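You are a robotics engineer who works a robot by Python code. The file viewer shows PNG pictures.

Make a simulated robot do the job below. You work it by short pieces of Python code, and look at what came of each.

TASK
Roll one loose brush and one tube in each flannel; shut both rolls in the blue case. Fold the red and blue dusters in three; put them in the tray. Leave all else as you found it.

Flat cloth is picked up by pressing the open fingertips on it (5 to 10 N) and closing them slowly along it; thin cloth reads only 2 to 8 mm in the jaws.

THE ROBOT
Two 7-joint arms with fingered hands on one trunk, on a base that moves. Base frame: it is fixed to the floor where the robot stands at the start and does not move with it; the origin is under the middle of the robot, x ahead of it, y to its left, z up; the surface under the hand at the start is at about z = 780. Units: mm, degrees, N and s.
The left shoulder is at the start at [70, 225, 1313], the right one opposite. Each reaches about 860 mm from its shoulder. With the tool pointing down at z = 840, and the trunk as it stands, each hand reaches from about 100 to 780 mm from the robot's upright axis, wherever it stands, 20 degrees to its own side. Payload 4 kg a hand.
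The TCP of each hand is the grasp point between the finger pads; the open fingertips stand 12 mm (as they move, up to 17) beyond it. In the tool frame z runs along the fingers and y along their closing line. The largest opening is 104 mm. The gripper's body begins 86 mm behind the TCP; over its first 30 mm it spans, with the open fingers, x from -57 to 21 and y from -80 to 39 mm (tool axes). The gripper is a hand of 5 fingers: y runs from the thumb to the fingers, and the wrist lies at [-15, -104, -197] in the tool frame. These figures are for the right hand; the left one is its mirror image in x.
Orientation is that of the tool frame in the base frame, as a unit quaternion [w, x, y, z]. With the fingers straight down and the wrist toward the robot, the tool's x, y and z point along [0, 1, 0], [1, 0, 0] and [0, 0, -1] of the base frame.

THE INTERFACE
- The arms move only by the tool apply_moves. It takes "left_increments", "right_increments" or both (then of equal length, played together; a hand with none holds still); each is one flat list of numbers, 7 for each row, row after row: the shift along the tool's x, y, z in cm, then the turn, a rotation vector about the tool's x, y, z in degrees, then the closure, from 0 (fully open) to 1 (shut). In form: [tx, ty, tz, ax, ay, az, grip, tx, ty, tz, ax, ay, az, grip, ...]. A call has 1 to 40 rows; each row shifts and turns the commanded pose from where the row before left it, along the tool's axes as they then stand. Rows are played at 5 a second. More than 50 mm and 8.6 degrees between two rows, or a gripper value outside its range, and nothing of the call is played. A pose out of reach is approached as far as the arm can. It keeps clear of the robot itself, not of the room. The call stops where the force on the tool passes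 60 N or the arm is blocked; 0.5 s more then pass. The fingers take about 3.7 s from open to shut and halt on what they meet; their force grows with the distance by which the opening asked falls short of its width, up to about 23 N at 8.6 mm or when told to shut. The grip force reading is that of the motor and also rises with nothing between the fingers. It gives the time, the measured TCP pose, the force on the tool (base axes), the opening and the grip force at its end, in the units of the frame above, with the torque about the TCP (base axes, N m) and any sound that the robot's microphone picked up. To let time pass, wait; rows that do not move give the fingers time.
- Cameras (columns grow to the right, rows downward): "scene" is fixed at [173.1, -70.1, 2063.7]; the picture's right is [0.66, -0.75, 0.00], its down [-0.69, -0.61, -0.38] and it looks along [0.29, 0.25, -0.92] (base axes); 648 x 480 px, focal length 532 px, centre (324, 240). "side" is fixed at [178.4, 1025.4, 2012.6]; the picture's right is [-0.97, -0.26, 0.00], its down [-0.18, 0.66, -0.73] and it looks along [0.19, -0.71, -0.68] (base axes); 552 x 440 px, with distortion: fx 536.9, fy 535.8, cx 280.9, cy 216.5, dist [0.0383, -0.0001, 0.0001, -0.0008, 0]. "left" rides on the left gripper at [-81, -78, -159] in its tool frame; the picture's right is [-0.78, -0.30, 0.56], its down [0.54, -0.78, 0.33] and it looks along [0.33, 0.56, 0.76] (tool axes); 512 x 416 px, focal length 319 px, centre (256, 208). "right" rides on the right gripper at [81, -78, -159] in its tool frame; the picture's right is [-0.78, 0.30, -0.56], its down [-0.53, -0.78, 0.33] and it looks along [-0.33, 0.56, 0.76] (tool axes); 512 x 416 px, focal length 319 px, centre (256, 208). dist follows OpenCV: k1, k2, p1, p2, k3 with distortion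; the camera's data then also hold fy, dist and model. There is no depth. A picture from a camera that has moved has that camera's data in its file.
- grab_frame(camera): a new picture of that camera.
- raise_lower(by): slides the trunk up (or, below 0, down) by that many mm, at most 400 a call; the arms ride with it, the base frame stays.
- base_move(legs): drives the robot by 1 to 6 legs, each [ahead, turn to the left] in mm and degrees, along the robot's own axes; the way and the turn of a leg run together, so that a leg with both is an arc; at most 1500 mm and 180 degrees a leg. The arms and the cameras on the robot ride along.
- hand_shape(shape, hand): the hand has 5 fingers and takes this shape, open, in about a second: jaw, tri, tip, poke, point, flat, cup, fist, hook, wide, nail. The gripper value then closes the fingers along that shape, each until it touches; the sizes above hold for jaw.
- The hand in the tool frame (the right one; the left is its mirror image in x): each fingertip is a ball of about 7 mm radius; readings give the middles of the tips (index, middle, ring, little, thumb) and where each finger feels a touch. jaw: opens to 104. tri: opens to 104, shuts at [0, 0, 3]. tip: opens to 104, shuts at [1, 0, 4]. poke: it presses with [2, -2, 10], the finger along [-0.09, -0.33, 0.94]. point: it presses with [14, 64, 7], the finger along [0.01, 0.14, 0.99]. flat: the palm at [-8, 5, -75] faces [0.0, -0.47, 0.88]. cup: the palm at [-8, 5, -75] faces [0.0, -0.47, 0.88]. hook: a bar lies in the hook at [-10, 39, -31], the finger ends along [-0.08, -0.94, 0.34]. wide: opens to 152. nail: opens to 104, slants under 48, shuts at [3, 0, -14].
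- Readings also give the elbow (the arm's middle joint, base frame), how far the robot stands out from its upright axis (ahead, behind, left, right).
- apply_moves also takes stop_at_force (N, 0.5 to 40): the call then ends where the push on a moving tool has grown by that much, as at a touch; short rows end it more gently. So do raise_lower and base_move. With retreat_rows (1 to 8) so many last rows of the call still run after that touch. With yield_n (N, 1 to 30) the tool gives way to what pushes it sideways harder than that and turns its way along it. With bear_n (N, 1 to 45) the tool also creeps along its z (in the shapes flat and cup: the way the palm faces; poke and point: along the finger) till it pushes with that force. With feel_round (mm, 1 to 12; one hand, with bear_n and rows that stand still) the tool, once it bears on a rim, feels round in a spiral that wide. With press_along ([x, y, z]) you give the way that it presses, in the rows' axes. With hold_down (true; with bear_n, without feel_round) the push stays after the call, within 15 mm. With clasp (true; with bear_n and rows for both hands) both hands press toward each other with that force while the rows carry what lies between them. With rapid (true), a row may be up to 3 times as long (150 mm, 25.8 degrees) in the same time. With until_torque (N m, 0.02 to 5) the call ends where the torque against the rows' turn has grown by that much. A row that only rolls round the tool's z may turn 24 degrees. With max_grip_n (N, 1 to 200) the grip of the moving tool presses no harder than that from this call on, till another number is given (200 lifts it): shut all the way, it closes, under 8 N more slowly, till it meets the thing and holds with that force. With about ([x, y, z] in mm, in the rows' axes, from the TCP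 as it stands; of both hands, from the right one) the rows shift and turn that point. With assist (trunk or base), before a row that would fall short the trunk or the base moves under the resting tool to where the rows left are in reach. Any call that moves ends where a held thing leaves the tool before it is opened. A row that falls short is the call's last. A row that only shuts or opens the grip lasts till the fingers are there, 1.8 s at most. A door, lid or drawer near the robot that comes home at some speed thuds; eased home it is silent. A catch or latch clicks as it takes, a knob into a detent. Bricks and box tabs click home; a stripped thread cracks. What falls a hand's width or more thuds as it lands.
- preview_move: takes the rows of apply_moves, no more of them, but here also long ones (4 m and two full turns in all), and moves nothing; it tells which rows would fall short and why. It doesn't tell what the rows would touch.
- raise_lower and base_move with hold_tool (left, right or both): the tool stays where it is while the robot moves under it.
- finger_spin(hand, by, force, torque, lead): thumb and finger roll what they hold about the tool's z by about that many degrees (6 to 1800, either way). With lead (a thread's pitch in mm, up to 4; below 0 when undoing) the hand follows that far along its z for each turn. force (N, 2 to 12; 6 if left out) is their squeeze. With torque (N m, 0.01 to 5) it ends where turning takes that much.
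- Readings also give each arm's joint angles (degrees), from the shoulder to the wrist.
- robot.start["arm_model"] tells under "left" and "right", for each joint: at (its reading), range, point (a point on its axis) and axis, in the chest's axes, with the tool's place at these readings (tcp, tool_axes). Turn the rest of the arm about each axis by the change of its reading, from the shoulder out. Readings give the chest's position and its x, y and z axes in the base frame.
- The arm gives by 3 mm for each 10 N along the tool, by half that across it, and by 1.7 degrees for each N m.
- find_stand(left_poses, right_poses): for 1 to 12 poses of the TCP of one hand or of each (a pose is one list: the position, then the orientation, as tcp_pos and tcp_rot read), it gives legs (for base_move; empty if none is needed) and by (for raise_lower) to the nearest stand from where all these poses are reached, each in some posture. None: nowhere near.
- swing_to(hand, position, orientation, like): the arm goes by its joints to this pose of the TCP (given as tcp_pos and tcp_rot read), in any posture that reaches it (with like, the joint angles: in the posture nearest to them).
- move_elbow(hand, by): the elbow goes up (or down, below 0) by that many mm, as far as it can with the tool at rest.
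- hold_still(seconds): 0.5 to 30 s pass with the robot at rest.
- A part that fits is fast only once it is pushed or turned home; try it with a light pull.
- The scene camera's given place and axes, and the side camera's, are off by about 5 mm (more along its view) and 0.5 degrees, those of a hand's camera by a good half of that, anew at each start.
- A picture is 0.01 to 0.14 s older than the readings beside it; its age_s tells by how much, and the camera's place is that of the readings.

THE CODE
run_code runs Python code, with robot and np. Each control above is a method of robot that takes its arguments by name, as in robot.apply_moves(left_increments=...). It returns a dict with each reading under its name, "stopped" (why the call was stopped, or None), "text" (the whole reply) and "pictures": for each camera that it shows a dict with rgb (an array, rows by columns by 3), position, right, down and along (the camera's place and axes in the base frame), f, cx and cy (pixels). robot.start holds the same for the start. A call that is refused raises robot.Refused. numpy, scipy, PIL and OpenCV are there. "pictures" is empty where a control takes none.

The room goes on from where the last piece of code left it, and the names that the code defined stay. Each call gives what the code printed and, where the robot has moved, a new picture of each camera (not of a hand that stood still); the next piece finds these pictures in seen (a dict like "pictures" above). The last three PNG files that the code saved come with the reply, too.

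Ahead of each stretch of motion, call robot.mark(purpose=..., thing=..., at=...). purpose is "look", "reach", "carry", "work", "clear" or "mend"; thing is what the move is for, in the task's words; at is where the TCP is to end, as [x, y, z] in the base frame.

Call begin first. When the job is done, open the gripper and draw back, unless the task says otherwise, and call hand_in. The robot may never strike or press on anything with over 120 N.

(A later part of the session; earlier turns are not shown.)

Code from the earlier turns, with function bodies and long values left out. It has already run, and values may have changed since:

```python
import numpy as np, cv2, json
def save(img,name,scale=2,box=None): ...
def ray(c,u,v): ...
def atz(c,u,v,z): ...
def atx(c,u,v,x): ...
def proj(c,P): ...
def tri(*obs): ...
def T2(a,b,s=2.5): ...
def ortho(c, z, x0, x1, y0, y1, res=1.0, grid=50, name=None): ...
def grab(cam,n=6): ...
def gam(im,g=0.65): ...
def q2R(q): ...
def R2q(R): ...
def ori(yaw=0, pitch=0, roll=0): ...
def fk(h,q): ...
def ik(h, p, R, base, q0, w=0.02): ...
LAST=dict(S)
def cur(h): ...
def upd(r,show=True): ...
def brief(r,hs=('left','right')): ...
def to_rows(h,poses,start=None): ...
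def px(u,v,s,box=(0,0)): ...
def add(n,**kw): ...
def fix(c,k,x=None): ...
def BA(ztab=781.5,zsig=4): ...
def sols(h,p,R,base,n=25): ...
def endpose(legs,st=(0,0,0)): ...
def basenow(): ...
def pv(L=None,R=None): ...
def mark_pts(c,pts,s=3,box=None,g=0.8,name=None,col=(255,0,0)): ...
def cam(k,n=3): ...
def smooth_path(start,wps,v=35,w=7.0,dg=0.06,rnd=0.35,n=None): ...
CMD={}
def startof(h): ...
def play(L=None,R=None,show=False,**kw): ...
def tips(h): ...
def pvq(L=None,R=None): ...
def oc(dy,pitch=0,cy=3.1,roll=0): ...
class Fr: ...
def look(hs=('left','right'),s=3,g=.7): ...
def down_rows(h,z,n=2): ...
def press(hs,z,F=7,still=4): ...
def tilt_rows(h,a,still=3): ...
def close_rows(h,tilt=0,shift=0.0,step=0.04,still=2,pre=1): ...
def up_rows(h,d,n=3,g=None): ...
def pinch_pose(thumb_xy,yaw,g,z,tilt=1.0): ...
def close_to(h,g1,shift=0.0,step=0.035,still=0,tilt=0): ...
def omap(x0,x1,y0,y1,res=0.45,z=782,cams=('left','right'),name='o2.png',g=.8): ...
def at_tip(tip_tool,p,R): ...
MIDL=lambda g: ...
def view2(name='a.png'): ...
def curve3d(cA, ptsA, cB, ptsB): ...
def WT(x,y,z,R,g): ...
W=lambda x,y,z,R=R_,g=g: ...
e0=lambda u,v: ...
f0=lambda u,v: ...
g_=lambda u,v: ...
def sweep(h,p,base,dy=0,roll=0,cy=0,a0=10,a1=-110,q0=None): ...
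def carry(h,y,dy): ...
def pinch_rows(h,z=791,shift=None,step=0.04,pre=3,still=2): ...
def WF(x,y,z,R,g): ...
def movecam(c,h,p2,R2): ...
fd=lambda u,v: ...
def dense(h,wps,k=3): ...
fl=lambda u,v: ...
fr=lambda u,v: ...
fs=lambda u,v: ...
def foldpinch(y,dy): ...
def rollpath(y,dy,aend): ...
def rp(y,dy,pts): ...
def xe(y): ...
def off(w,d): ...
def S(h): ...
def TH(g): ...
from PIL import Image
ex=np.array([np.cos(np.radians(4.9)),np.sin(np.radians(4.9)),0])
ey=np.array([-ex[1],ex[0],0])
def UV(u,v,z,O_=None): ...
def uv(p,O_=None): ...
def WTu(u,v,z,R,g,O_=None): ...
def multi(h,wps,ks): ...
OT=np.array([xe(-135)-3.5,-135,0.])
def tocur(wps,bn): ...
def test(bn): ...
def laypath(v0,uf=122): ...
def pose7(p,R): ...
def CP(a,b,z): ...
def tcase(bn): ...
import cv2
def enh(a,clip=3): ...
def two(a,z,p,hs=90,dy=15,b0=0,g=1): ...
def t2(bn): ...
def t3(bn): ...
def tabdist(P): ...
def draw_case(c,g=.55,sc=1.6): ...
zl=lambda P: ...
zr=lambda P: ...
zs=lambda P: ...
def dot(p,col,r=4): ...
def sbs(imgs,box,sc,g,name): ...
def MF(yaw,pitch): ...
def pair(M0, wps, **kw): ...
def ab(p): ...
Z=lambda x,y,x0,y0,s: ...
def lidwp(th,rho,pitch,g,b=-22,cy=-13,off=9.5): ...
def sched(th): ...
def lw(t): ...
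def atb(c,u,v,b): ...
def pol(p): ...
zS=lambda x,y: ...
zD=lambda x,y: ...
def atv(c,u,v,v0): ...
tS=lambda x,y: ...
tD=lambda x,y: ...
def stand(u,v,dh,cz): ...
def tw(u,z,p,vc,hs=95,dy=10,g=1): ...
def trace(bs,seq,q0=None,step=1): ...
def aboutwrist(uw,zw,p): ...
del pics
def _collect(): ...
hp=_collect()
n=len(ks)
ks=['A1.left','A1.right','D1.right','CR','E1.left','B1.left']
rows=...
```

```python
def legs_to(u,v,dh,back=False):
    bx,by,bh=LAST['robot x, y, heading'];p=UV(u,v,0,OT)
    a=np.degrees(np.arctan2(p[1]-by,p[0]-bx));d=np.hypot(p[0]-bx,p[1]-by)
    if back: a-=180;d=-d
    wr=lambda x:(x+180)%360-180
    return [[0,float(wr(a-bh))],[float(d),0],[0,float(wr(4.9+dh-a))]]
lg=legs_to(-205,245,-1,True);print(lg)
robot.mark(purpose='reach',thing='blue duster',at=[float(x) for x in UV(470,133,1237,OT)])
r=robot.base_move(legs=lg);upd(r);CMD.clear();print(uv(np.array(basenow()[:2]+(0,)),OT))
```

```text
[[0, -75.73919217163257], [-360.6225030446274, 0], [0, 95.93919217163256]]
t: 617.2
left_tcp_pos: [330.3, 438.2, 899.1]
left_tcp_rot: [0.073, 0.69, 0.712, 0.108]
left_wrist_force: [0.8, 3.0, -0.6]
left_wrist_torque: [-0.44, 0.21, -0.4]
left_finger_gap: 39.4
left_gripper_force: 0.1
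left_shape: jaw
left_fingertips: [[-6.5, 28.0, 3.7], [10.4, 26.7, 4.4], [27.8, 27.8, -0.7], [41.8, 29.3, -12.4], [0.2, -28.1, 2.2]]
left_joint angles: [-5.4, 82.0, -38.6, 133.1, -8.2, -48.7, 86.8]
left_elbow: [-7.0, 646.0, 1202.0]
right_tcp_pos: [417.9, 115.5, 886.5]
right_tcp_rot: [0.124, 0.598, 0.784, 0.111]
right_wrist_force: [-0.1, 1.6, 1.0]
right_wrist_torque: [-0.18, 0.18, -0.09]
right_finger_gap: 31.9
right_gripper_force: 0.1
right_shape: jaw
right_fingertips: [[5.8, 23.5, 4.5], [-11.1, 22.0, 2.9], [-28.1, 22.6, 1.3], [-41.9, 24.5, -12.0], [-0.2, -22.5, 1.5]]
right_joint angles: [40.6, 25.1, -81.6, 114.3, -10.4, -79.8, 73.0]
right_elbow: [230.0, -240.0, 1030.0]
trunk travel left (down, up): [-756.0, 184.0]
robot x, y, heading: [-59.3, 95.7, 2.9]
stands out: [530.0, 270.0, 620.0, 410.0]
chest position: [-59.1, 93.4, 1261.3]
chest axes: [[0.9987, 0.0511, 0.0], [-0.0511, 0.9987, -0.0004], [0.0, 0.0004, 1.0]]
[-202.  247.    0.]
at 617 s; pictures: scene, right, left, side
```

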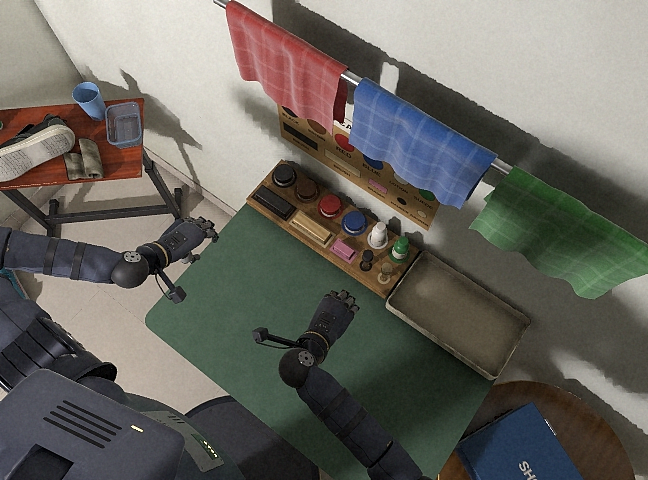

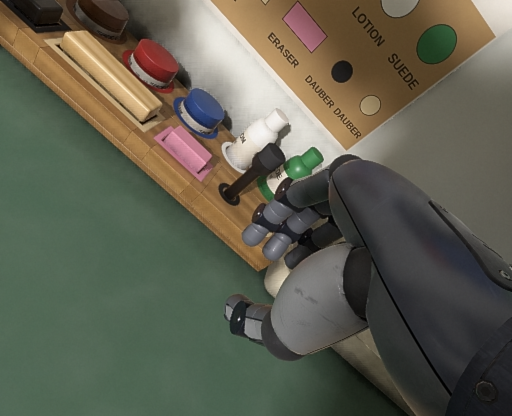

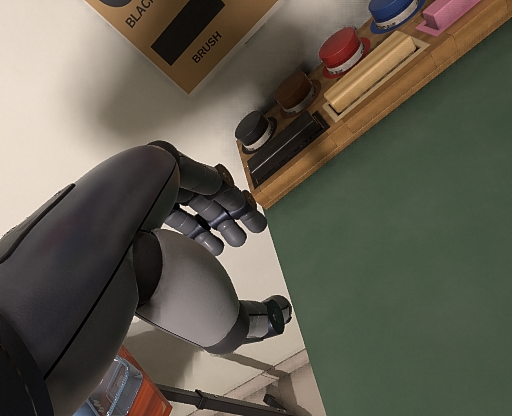

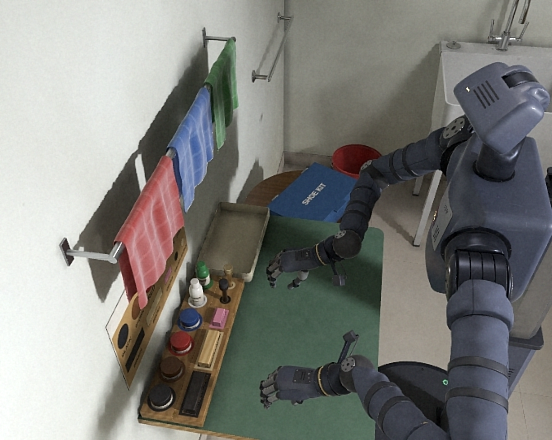

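```python
w1=((UV(375,400,1020,OT),oc(-10,70,4.9),.62),(UV(385,160,1015,OT),oc(10,70,4.9),.65))
w2=tw(455,1168,135,228,95,10,.62)
L=smooth_path(S('left'),[w1[0],w2[0]],v=30,w=6,rnd=.6);R=smooth_path(S('right'),[w1[1],w2[1]],v=30,w=6,rnd=.6,n=len(L))
print(len(L))
w3=tw(465,1240,135,228,95,10,.62)
if pvq(L+[w3[0]],R+[w3[1]]):
    robot.mark(purpose='reach',thing='blue duster',at=[float(x) for x in w3[1][0]])
    r=play(L,R)
    cl=cam('left',4);cr=cam('right',4)
    Image.fromarray(np.hstack([cv2.resize(gam(c['rgb'],.7),None,fx=1.6,fy=1.6,interpolation=cv2.INTER_CUBIC) for c in (cl,cr)])).save('a.png')
```

```text
22
PREVIEW 23 every row is in reach
t 622.2 stopped None
  left [588.6, 225.2, 1168.3] F [-4.1, 3.1, -2.9] gap 38.6 gf 0.0 q [47.2, 10.0, -56.9, 46.6, -136.5, -93.5, 140.7]
  right [604.2, 36.4, 1168.2] F [-2.9, -1.1, 0.8] gap 37.7 gf 0.2 q [57.7, 10.7, -84.0, 41.6, -112.6, -103.2, 140.3]
   err left [-0.3 -0.5  0.3] 0.3
   err right [-0.9  0.   0.2] 0.1
    ["left joints allow a turn about the tool's z of: [130.0, -30.0]", "right joints allow a turn about the tool's z of: [30.0, -110.0]"]
at 622 s; pictures: scene, right, left, side, a.png
```

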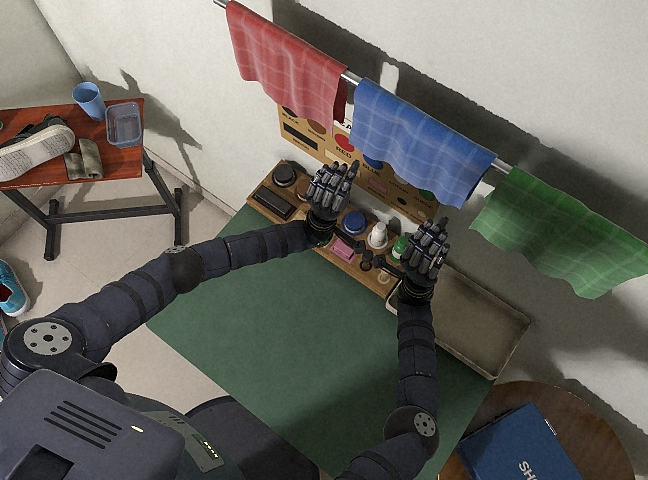

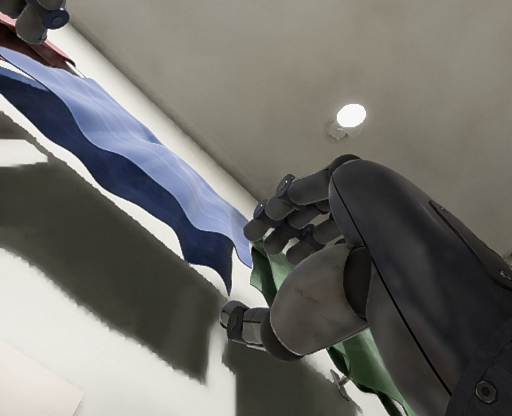

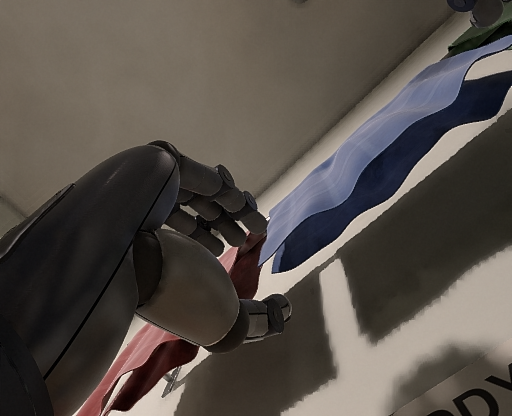

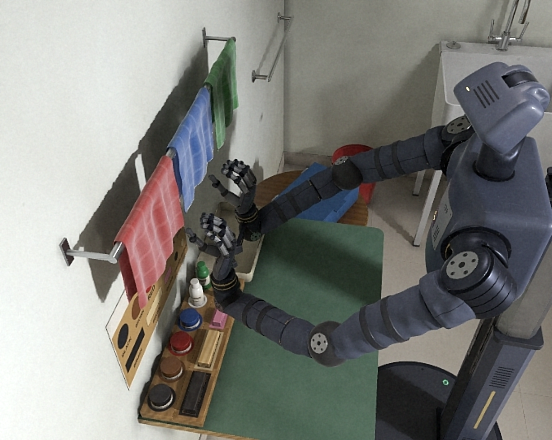

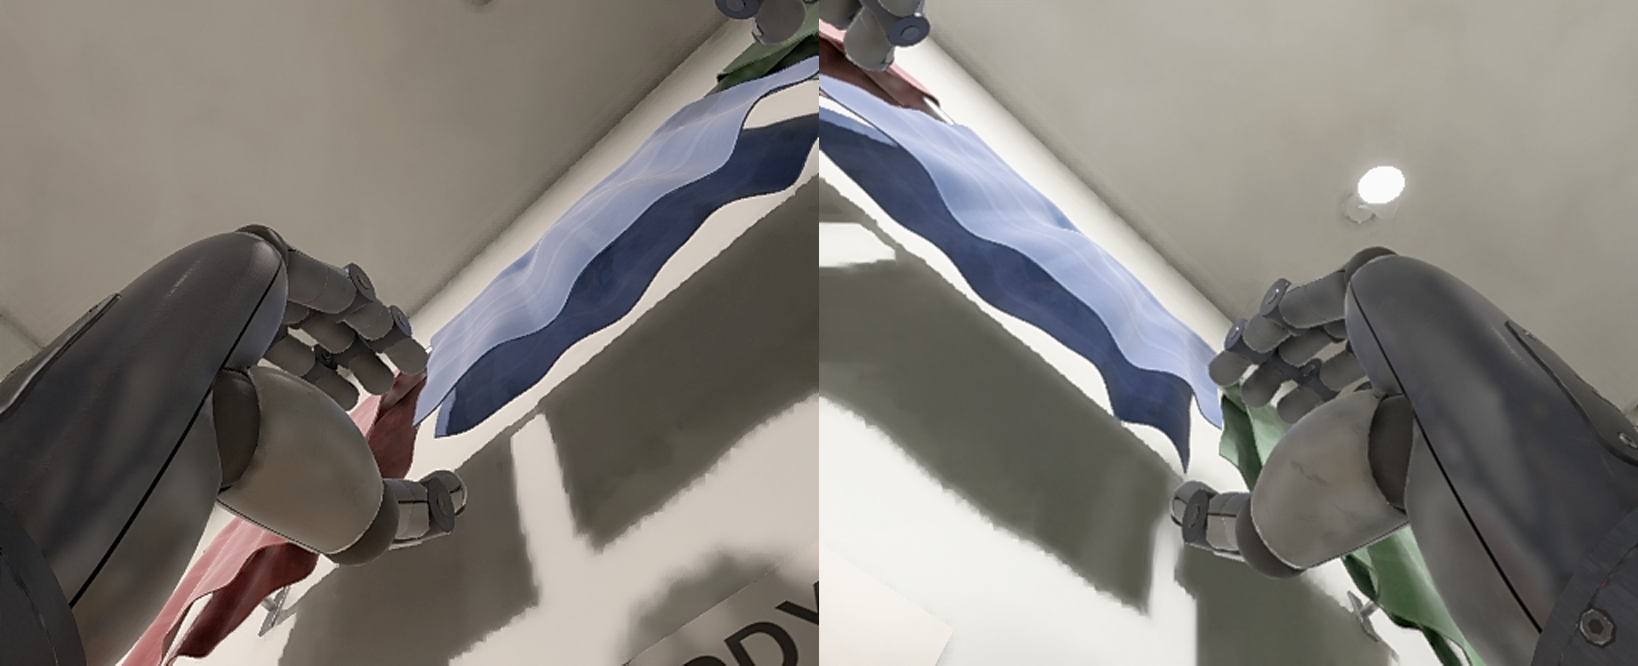

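```python
cs=cam('scene',6);cd=cam('side',6)
f16=lambda x,y:((x+.5)/1.6-.5,(y+.5)/1.6-.5)
p,e=tri((cl,*f16(414,427)),(cs,*zS(575,570)),(cd,*zD(541,772)));print('FL',uv(p,OT),e)
p,e=tri((cr,*f16(1223-819,428)),(cs,*zS(1022,838)),(cd,*zD(652,550)));print('FR',uv(p,OT),e)
p,e=tri((cr,*f16(1185-819,473)),(cs,*zS(1047,802)));print('BR',uv(p,OT),e)
def tmap(c,z,u0,u1,v0,v1,res=.3,grid=20,g=.7,marks=()):
    us=np.arange(u1,u0,-res);vs=np.arange(v1,v0,-res);U,V=np.meshgrid(us,vs,indexing='ij')
    Pn=OT+U.reshape(-1,1)*ex+V.reshape(-1,1)*ey;Pn[:,2]=z
    q=proj(c,Pn).astype(np.float32)
    im=np.ascontiguousarray(gam(cv2.remap(c['rgb'],q[:,0].reshape(U.shape),q[:,1].reshape(U.shape),cv2.INTER_CUBIC),g));ov=im.copy()
    for x in range(int(np.ceil(u0/grid)*grid),int(u1),grid):
        r_=int(round((u1-x)/res));cv2.line(ov,(0,r_),(im.shape[1],r_),(255,255,0),1)
        for t in (im,ov): cv2.putText(t,str(x),(2,r_-2),0,.4,(255,255,0),1)
    for y in range(int(np.ceil(v0/grid)*grid),int(v1),grid):
        r_=int(round((v1-y)/res));cv2.line(ov,(r_,0),(r_,im.shape[0]),(255,255,0),1)
        for t in (im,ov): cv2.putText(t,str(y),(r_+2,12),0,.4,(255,255,0),1)
    im=cv2.addWeighted(im,.7,ov,.3,0)
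    for m in marks:
        q=np.array(m)-OT;cv2.circle(im,(int((v1-q@ey)/res),int((u1-q@ex)/res)),4,(255,0,0),-1)
    return im
mk=list(tips('left'))+list(tips('right'))
Image.fromarray(np.vstack([tmap(c,1221,425,525,80,380,.22,marks=mk) for c in (cl,cr)])).save('a.png')
print([uv(t,OT) for t in mk])
```

```text
FL [ 470.  344. 1224.] [1.4, 0.9, 0.7]
FR [ 472.  115. 1214.] [5.9, 8.1, 6.0]
BR [ 498.  111. 1220.] [1.5, 1.5]
[array([ 439.,  312., 1189.]), array([ 438.,  328., 1191.]), array([ 432.,  346., 1191.]), array([ 420.,  359., 1185.]), array([ 476.,  328., 1150.]), array([ 439.,  143., 1189.]), array([ 438.,  127., 1191.]), array([ 433.,  110., 1192.]), array([ 420.,   96., 1185.]), array([ 475.,  128., 1152.])]
at 622 s; pictures: a.png
```

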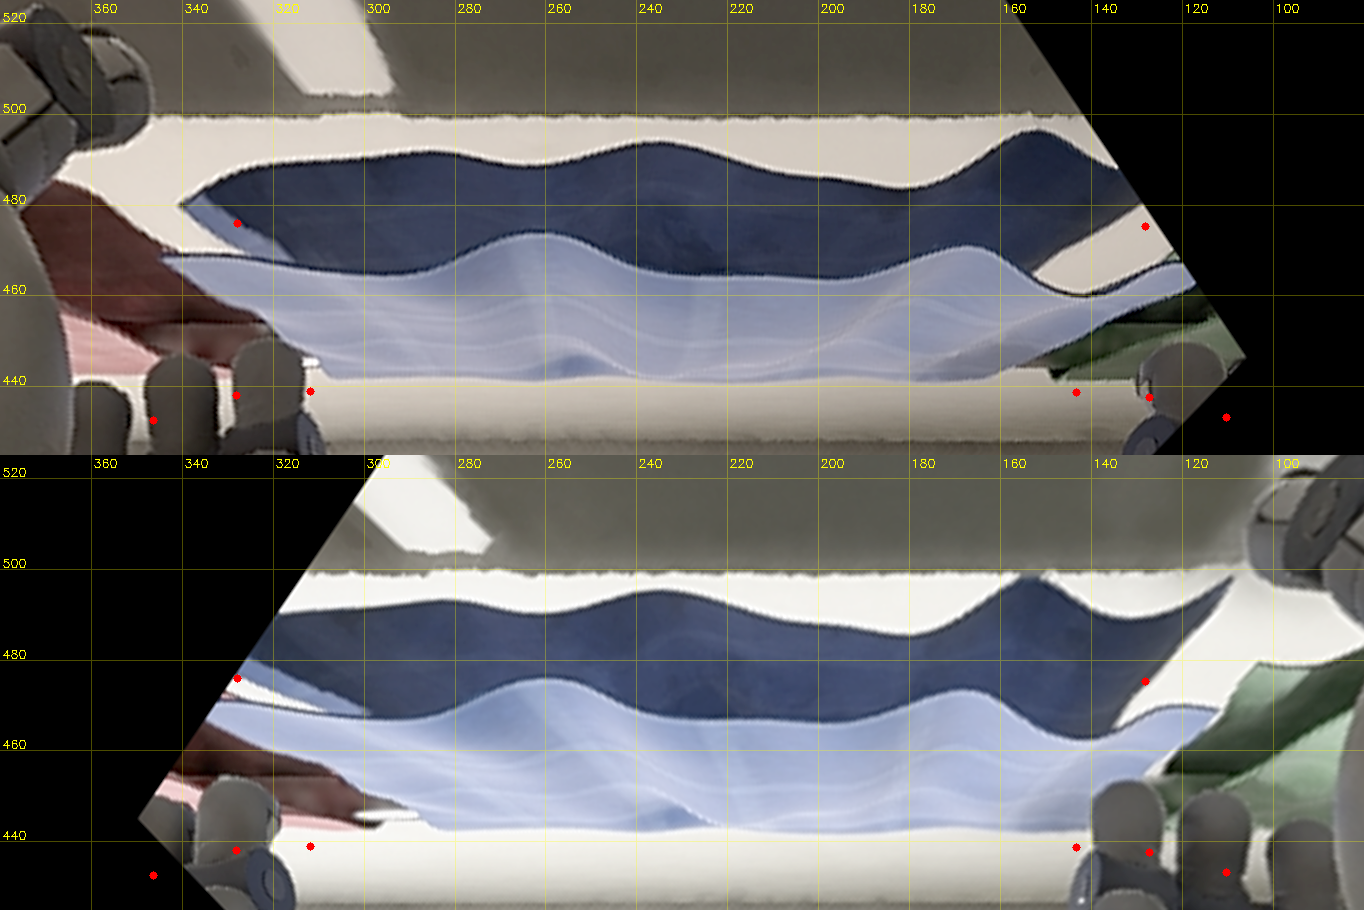

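```python
Rl=oc(-10,135,4.9);Rr=oc(10,135,4.9)
a1=WTu(479,324,1205,Rl,.66,OT);b1=WTu(478,132,1205,Rr,.66,OT)
a2=WTu(479,324,1233,Rl,.70,OT);b2=WTu(478,132,1233,Rr,.70,OT)
a3=WTu(476,323,1234,Rl,1,OT);b3=WTu(474,133,1234,Rr,1,OT)
L=smooth_path(S('left'),[a1,a2],n=9);R=smooth_path(S('right'),[b1,b2],n=9)
if pvq(L+[a3],R+[b3]):
    robot.mark(purpose='reach',thing='blue duster',at=[float(x) for x in b3[0]])
    r=play(L,R)
    cl=cam('left',2);cr=cam('right',2)
    Image.fromarray(np.hstack([cv2.resize(gam(c['rgb'],.7)[130:400,bx:bx+270],None,fx=3,fy=3,interpolation=cv2.INTER_CUBIC) for c,bx in ((cl,150),(cr,90))])).save('a.png')
    print([uv(t,OT) for t in list(tips('left'))+list(tips('right'))])
```

```text
PREVIEW 10 every row is in reach
t 624.5 stopped None
  left [595.5, 222.7, 1247.7] F [-3.2, 2.9, -2.9] gap 31.0 gf 0.0 q [50.5, 14.5, -55.6, 60.2, -133.2, -81.8, 135.8]
  right [609.6, 39.3, 1247.9] F [-3.0, -0.7, 1.0] gap 30.4 gf 0.1 q [63.3, 17.1, -82.1, 56.8, -110.9, -93.6, 133.9]
   err left [ 0.5 -0.4 -0. ] 0.2
   err right [-0.1 -0.6  0.2] 0.1
    ["left joints allow a turn about the tool's z of: [130.0, -50.0]", "right joints allow a turn about the tool's z of: [50.0, -100.0]"]
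[array([ 450.,  309., 1265.]), array([ 447.,  326., 1267.]), array([ 442.,  343., 1267.]), array([ 431.,  357., 1262.]), array([ 480.,  324., 1234.]), array([ 448.,  145., 1266.]), array([ 445.,  128., 1268.]), array([ 441.,  113., 1268.]), array([ 427.,   98., 1263.]), array([ 478.,  131., 1234.])]
at 625 s; pictures: scene, right, left, side, a.png
```

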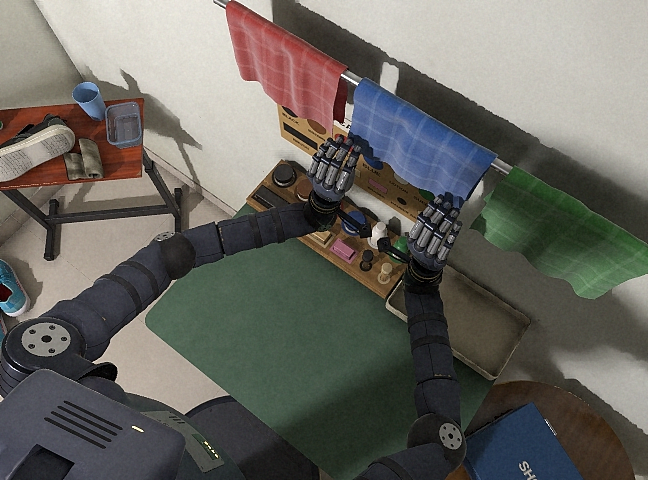

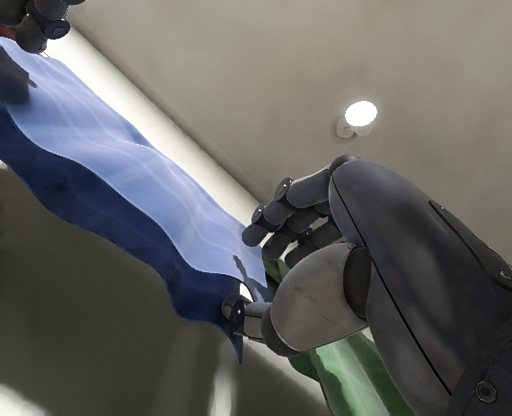

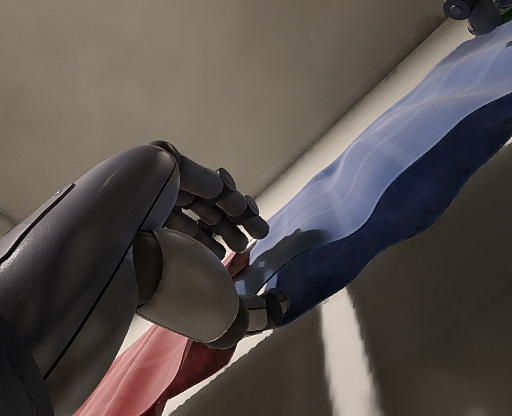

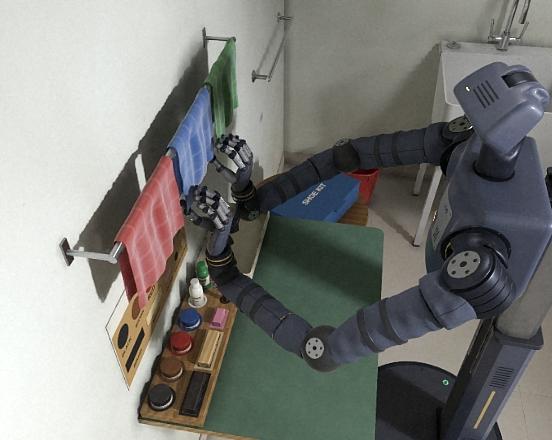

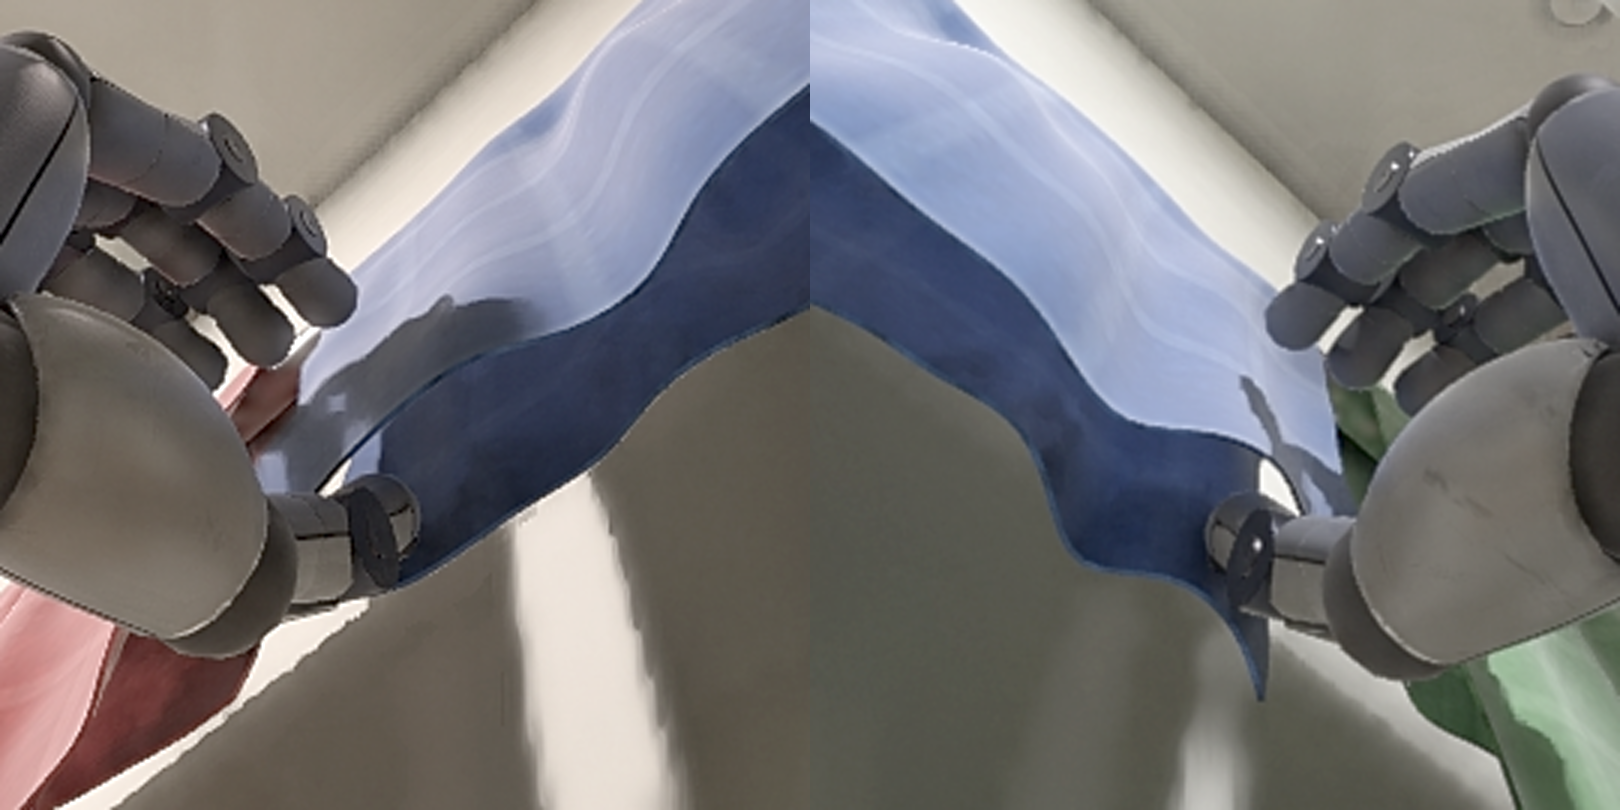

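```python
a3=WTu(475,323,1236,Rl,1,OT);b3=WTu(473,133,1236,Rr,1,OT)
L=multi('left',[a3,a3],[8,3]);R=multi('right',[b3,b3],[8,3])
robot.mark(purpose='reach',thing='blue duster',at=[float(x) for x in b3[0]])
r=play(L,R)
def near2(name='a.png',g=.7,n=2):
    Image.fromarray(np.hstack([cv2.resize(gam(cam(k,n)['rgb'],g)[130:400,bx:bx+270],None,fx=3,fy=3,interpolation=cv2.INTER_CUBIC) for k,bx in (('left',150),('right',90))])).save(name)
near2()
```

```text
t 627.4 stopped None
  left [601.9, 225.3, 1240.0] F [-3.5, 1.9, -3.8] gap 5.2 gf 23.2 q [51.1, 13.5, -55.9, 56.6, -133.4, -83.6, 137.4]
  right [615.1, 38.5, 1240.1] F [-2.3, -0.6, 3.6] gap 5.5 gf 23.2 q [63.1, 15.6, -82.2, 53.3, -111.1, -94.7, 135.7]
   err left [ 0.2 -0.1  0.1] 0.3
   err right [-0.6 -0.2  0.2] 0.1
    ['left_mean force: [-3.56, 1.98, -3.78]', 'right_mean force: [-2.3, -0.62, 3.59]', "left joints allow a turn about the tool's z of: [130.0, -50.0]", "right joints allow a turn about the tool's z of: [40.0, -100.0]"]
at 628 s; pictures: scene, right, left, side, a.png
```

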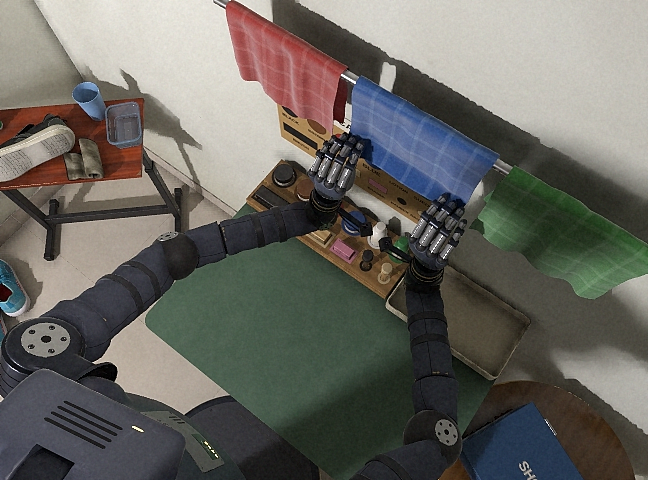

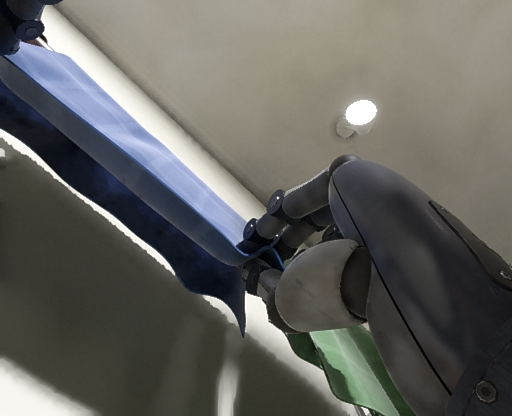

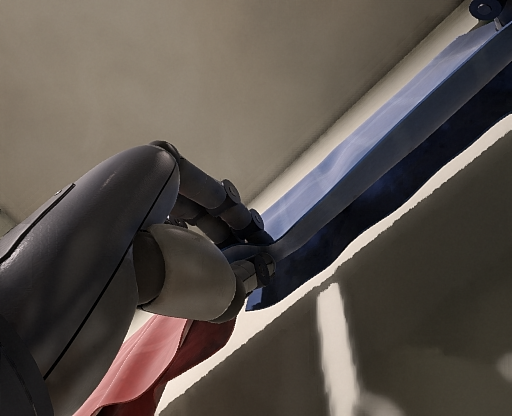

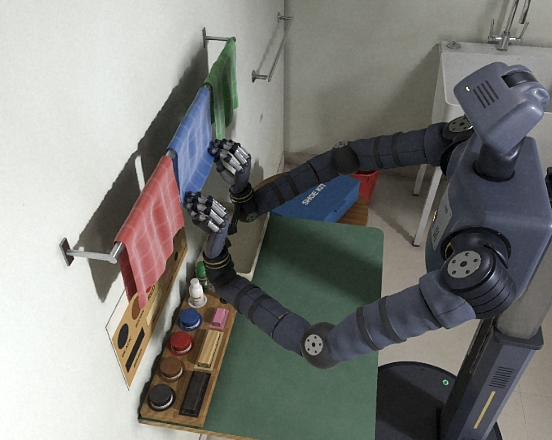

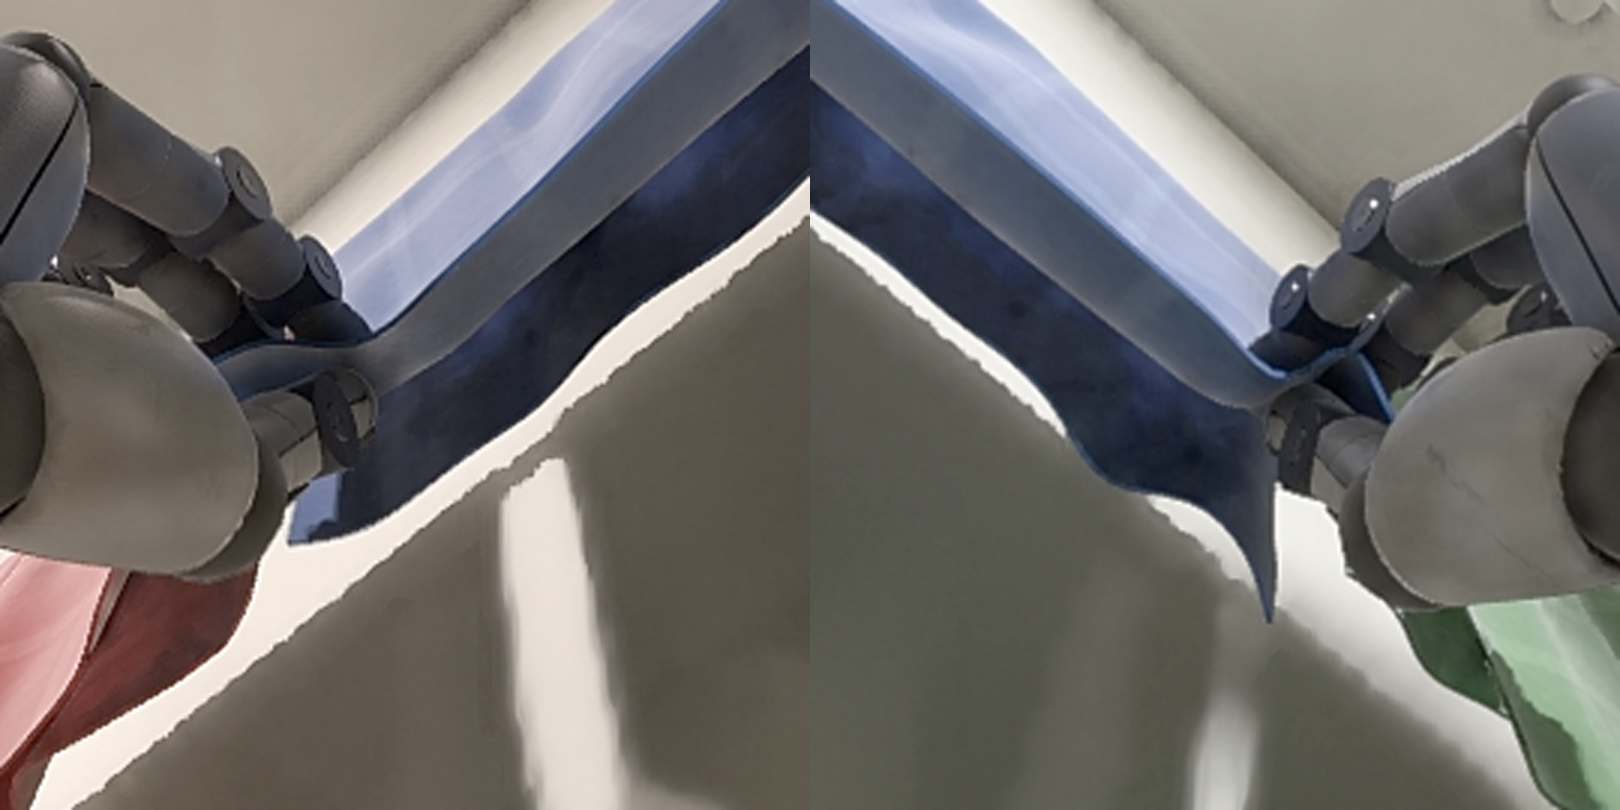

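```python
L,R=pair(MF(4.9,135),[(UV(420,232,1228,OT),MF(4.9,112),1),(UV(372,240,1218,OT),MF(4.9,85),1)],v=14,w=4.5,rnd=.5)
print(len(L))
if pvq(L,R):
    robot.mark(purpose='carry',thing='blue duster',at=[float(x) for x in UV(140,145,1218,OT)])
    r=play(L,R)
    near2()
```

```text
13
PREVIEW 13 every row is in reach
t 630.6 stopped None
  left [506.2, 228.9, 1217.2] F [-0.3, 1.0, -2.1] gap 2.6 gf 23.2 q [20.1, 21.8, -35.5, 124.5, -64.2, -39.2, 61.6]
  right [520.3, 43.0, 1218.5] F [0.2, 1.3, 2.4] gap 5.2 gf 23.8 q [55.9, 39.4, -77.2, 122.2, -59.0, -69.6, 84.4]
   err left [ 0.3 -0.3 -0. ] 0.2
   err right [-0.3  0.4 -0.3] 0.4
    ["left joints allow a turn about the tool's z of: [290.0, -50.0]", "right joints allow a turn about the tool's z of: [130.0, -210.0]"]
at 631 s; pictures: scene, right, left, side, a.png
```

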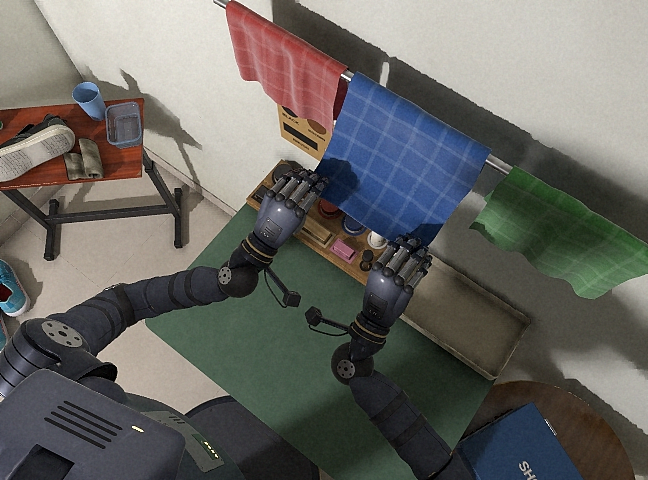

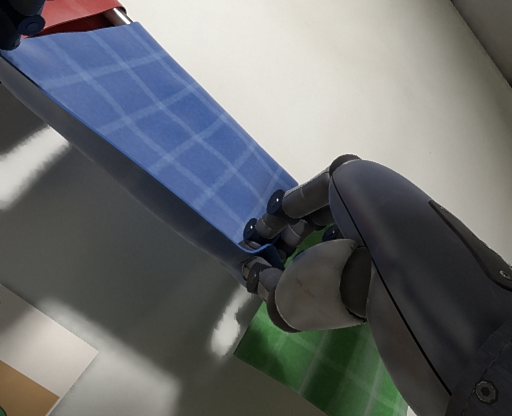

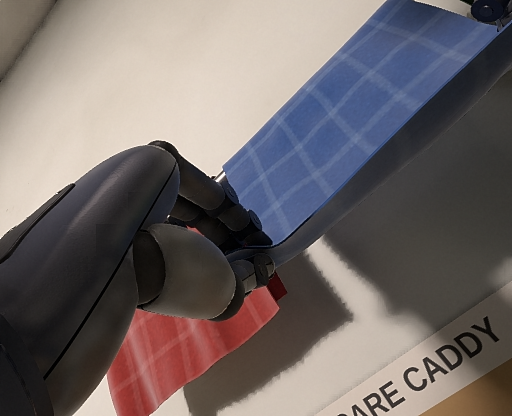

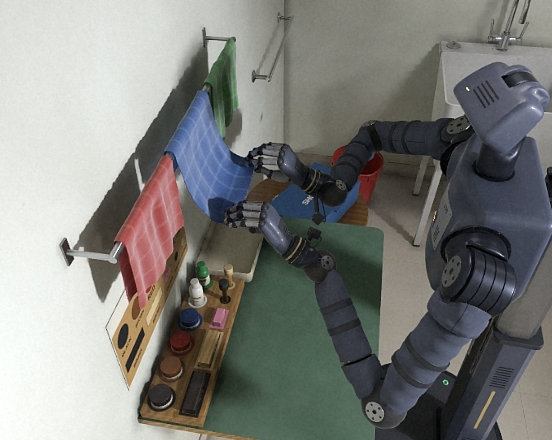

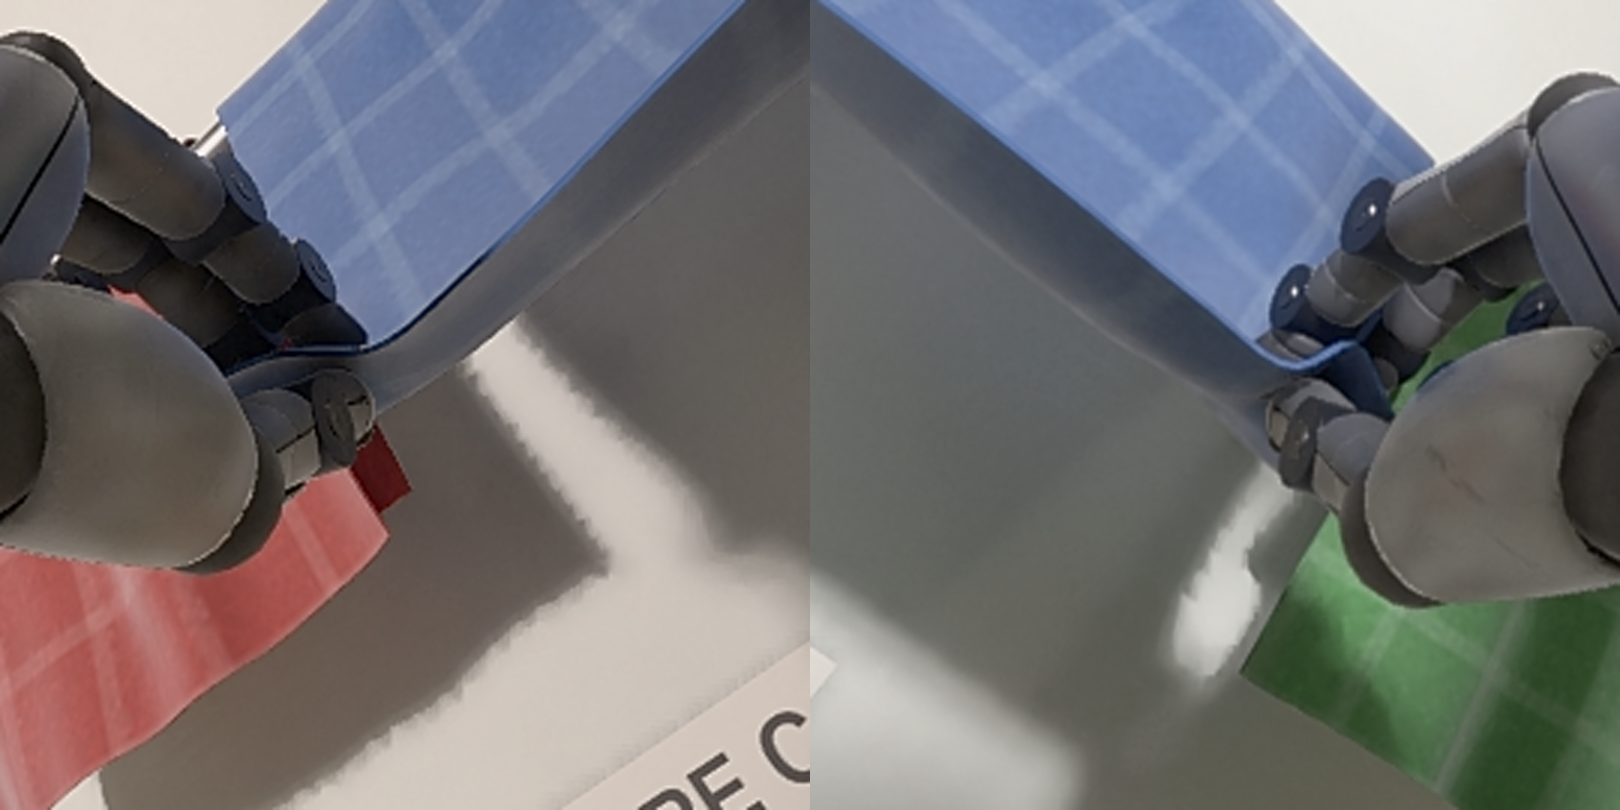

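```python
robot.mark(purpose='carry',thing='blue duster',at=[float(x) for x in UV(144,160,1218,OT)])
r=robot.base_move(legs=[[-228,2.0]]);upd(r);CMD.clear();print(uv(np.array(basenow()[:2]+(0,)),OT),uv(cur('left')[0],OT),uv(cur('right')[0],OT))
```

```text
t: 633.4
left_tcp_pos: [272.8, 234.5, 1217.7]
left_tcp_rot: [0.401, 0.534, 0.507, 0.545]
left_wrist_force: [-1.2, 1.4, -1.5]
left_wrist_torque: [-0.23, -0.13, -0.31]
left_finger_gap: 2.6
left_gripper_force: 23.3
left_shape: jaw
left_fingertips: [[-4.2, 11.6, 4.6], [10.3, 5.4, 2.9], [27.1, 3.7, 0.3], [42.5, 6.9, -12.8], [0.4, -2.3, 0.7]]
left_joint angles: [20.1, 21.7, -35.6, 124.4, -64.5, -39.2, 61.8]
left_elbow: [-124.0, 429.0, 975.0]
right_tcp_pos: [294.0, 49.1, 1219.7]
right_tcp_rot: [0.492, 0.435, 0.592, 0.467]
right_wrist_force: [-0.4, 1.1, 1.7]
right_wrist_torque: [0.18, 0.39, -0.16]
right_finger_gap: 5.2
right_gripper_force: 22.8
right_shape: jaw
right_fingertips: [[8.5, 9.4, 3.5], [-10.6, 9.9, 4.3], [-27.8, 5.1, 0.2], [-41.8, 7.4, -12.0], [-0.9, 1.1, -0.3]]
right_joint angles: [55.9, 39.6, -77.1, 122.4, -58.9, -69.6, 84.4]
right_elbow: [45.0, -315.0, 1115.0]
trunk travel left (down, up): [-757.0, 183.0]
robot x, y, heading: [-287.5, 79.8, 4.9]
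stands out: [590.0, 270.0, 410.0, 490.0]
chest position: [-286.4, 76.8, 1261.5]
chest axes: [[0.996, 0.0898, 0.0012], [-0.0898, 0.996, 0.0001], [-0.0012, -0.0002, 1.0]]
[-430.  249.    0.] [ 141.  359. 1218.] [ 146.  172. 1220.]
at 633 s; pictures: scene, right, left, side
```

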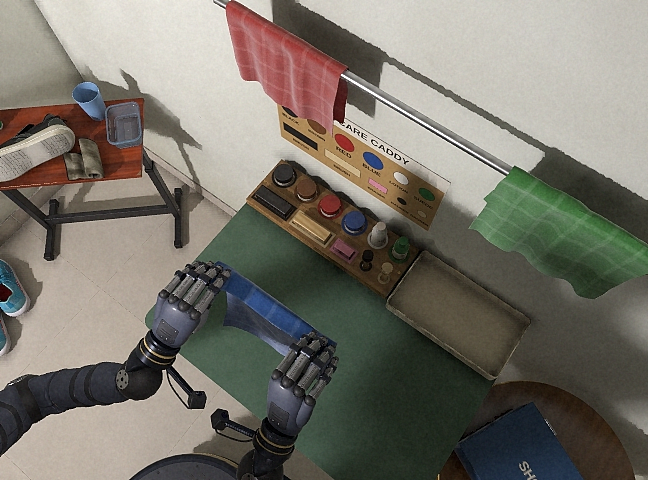

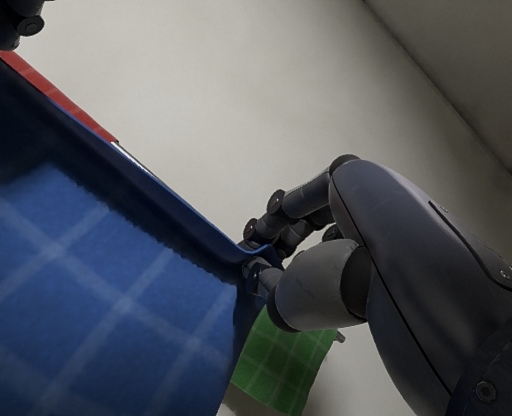

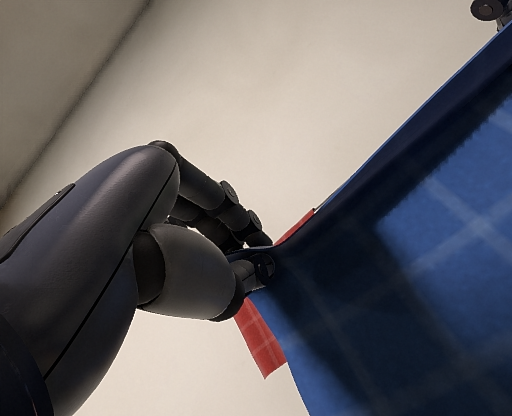

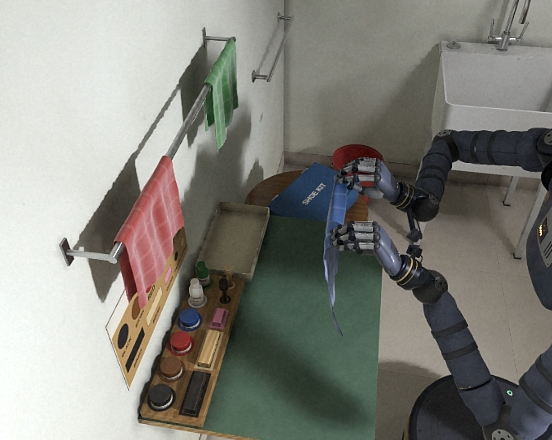

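```python
b=basenow()
key=[(144,1218,85),(140,1180,55),(135,1140,30),(60,1065,25),(-22,1005,20),(40,950,10),(98,900,5),(40,850,25),(-8,797,42),(-14,770,42)]
for cz in (1262,1340,1400):
    print('chest',cz);trace((b[0],b[1],b[2],cz),[tw(u_,z_,p_,255,93.3,10) for u_,z_,p_ in key],step=2)
```

```text
chest 1262
left 0 [21, 22, -36, 124, -64, -38, 63] 0.0 elbow [-234.  585.  977.] wrist [ -61.  381. 1135.]
left 2 [42, 21, -35, 127, 6, -91, 32] 0.0 elbow [-140.  580. 1040.] wrist [ -51.  381. 1261.]
left 4 [10, 20, -41, 143, -13, -93, 32] 14.8 elbow [-293.  576.  955.] wrist [-171.  370. 1153.]
left 6 [19, 17, -33, 111, 6, -80, 27] 0.0 elbow [-241.  561.  966.] wrist [ -19.  381. 1088.]
left 8 [-10, 28, -49, 105, -77, -45, 90] 0.0 elbow [-401.  614.  965.] wrist [-215.  381.  877.]
left 9 [-10, 27, -51, 99, -83, -45, 97] 0.0 elbow [-399.  609.  963.] wrist [-221.  381.  849.]
right 0 [55, 40, -77, 123, -59, -72, 83] 0.0 elbow [-138. -171. 1114.] wrist [ -61.  129. 1135.]
right 2 [67, 37, -65, 126, 17, -86, 62] 0.0 elbow [-105. -162. 1164.] wrist [ -50.  129. 1261.]
right 4 [41, 37, -72, 143, -3, -99, 67] 10.2 elbow [-175. -158. 1058.] wrist [-175.  137. 1154.]
right 6 [44, 34, -66, 111, 18, -74, 59] 0.0 elbow [-160. -147. 1063.] wrist [ -19.  129. 1088.]
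right 8 [18, 36, -87, 104, -63, -71, 100] 0.0 elbow [-272. -152.  997.] wrist [-214.  129.  876.]
right 9 [17, 34, -88, 99, -66, -71, 104] 0.0 elbow [-276. -143.  990.] wrist [-220.  129.  849.]
chest 1340
left 0 [16, 25, -42, 116, -85, -41, 86] 0.0 elbow [-261.  604. 1052.] wrist [ -61.  381. 1135.]
left 2 [37, 30, -46, 125, 1, -79, 44] 0.0 elbow [-173.  626. 1114.] wrist [ -51.  381. 1261.]
left 4 [12, 37, -57, 137, -18, -79, 56] 0.0 elbow [-294.  660. 1075.] wrist [-184.  381. 1156.]
left 6 [25, 28, -52, 102, 7, -65, 47] 0.0 elbow [-221.  617. 1076.] wrist [ -19.  381. 1088.]
left 8 [4, 29, -70, 86, -80, -57, 110] 0.0 elbow [-331.  616. 1043.] wrist [-215.  381.  877.]
left 9 [5, 26, -72, 79, -83, -58, 116] 0.0 elbow [-329.  603. 1037.] wrist [-221.  381.  849.]
right 0 [49, 39, -82, 115, -71, -74, 93] 0.0 elbow [-154. -166. 1165.] wrist [ -61.  129. 1135.]
right 2 [61, 39, -74, 124, 6, -79, 69] 0.0 elbow [-123. -170. 1216.] wrist [ -50.  129. 1261.]
right 4 [41, 42, -88, 136, -13, -88, 79] 0.0 elbow [-188. -182. 1147.] wrist [-184.  129. 1156.]
right 6 [48, 35, -83, 101, 12, -62, 71] 0.0 elbow [-149. -146. 1151.] wrist [ -19.  129. 1088.]
right 8 [24, 29, -100, 86, -63, -75, 116] 0.0 elbow [-242. -116. 1065.] wrist [-214.  129.  876.]
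right 9 [22, 26, -100, 79, -65, -75, 120] 0.0 elbow [-247. -102. 1056.] wrist [-220.  129.  849.]
chest 1400
left 0 [17, 29, -50, 108, -95, -49, 100] 0.0 elbow [-260.  619. 1120.] wrist [ -61.  381. 1135.]
left 2 [36, 34, -55, 121, -6, -71, 55] 0.0 elbow [-187.  648. 1178.] wrist [ -51.  381. 1261.]
left 4 [13, 40, -65, 128, -24, -72, 66] 0.0 elbow [-292.  672. 1144.] wrist [-184.  381. 1156.]
left 6 [28, 29, -62, 93, 4, -55, 56] 0.0 elbow [-212.  619. 1142.] wrist [ -19.  381. 1088.]
left 8 [11, 23, -81, 69, -81, -62, 124] 0.0 elbow [-299.  585. 1095.] wrist [-215.  381.  877.]
left 9 [11, 19, -83, 60, -83, -63, 130] 0.0 elbow [-298.  564. 1088.] wrist [-221.  381.  850.]
right 0 [46, 37, -87, 107, -78, -76, 100] 0.0 elbow [-161. -156. 1207.] wrist [ -61.  129. 1135.]
right 2 [57, 40, -80, 120, -2, -74, 75] 0.0 elbow [-134. -171. 1259.] wrist [ -50.  129. 1261.]
right 4 [38, 41, -93, 128, -20, -81, 85] 0.0 elbow [-200. -179. 1195.] wrist [-184.  129. 1156.]
right 6 [46, 31, -88, 92, 7, -55, 77] 0.0 elbow [-149. -131. 1199.] wrist [ -19.  129. 1088.]
right 8 [23, 21, -104, 68, -64, -74, 127] 0.0 elbow [-240.  -76. 1109.] wrist [-214.  129.  876.]
right 9 [21, 17, -105, 59, -66, -74, 132] 0.0 elbow [-248.  -54. 1099.] wrist [-220.  129.  849.]
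at 633 s; pictures: none, as the robot has not moved
```

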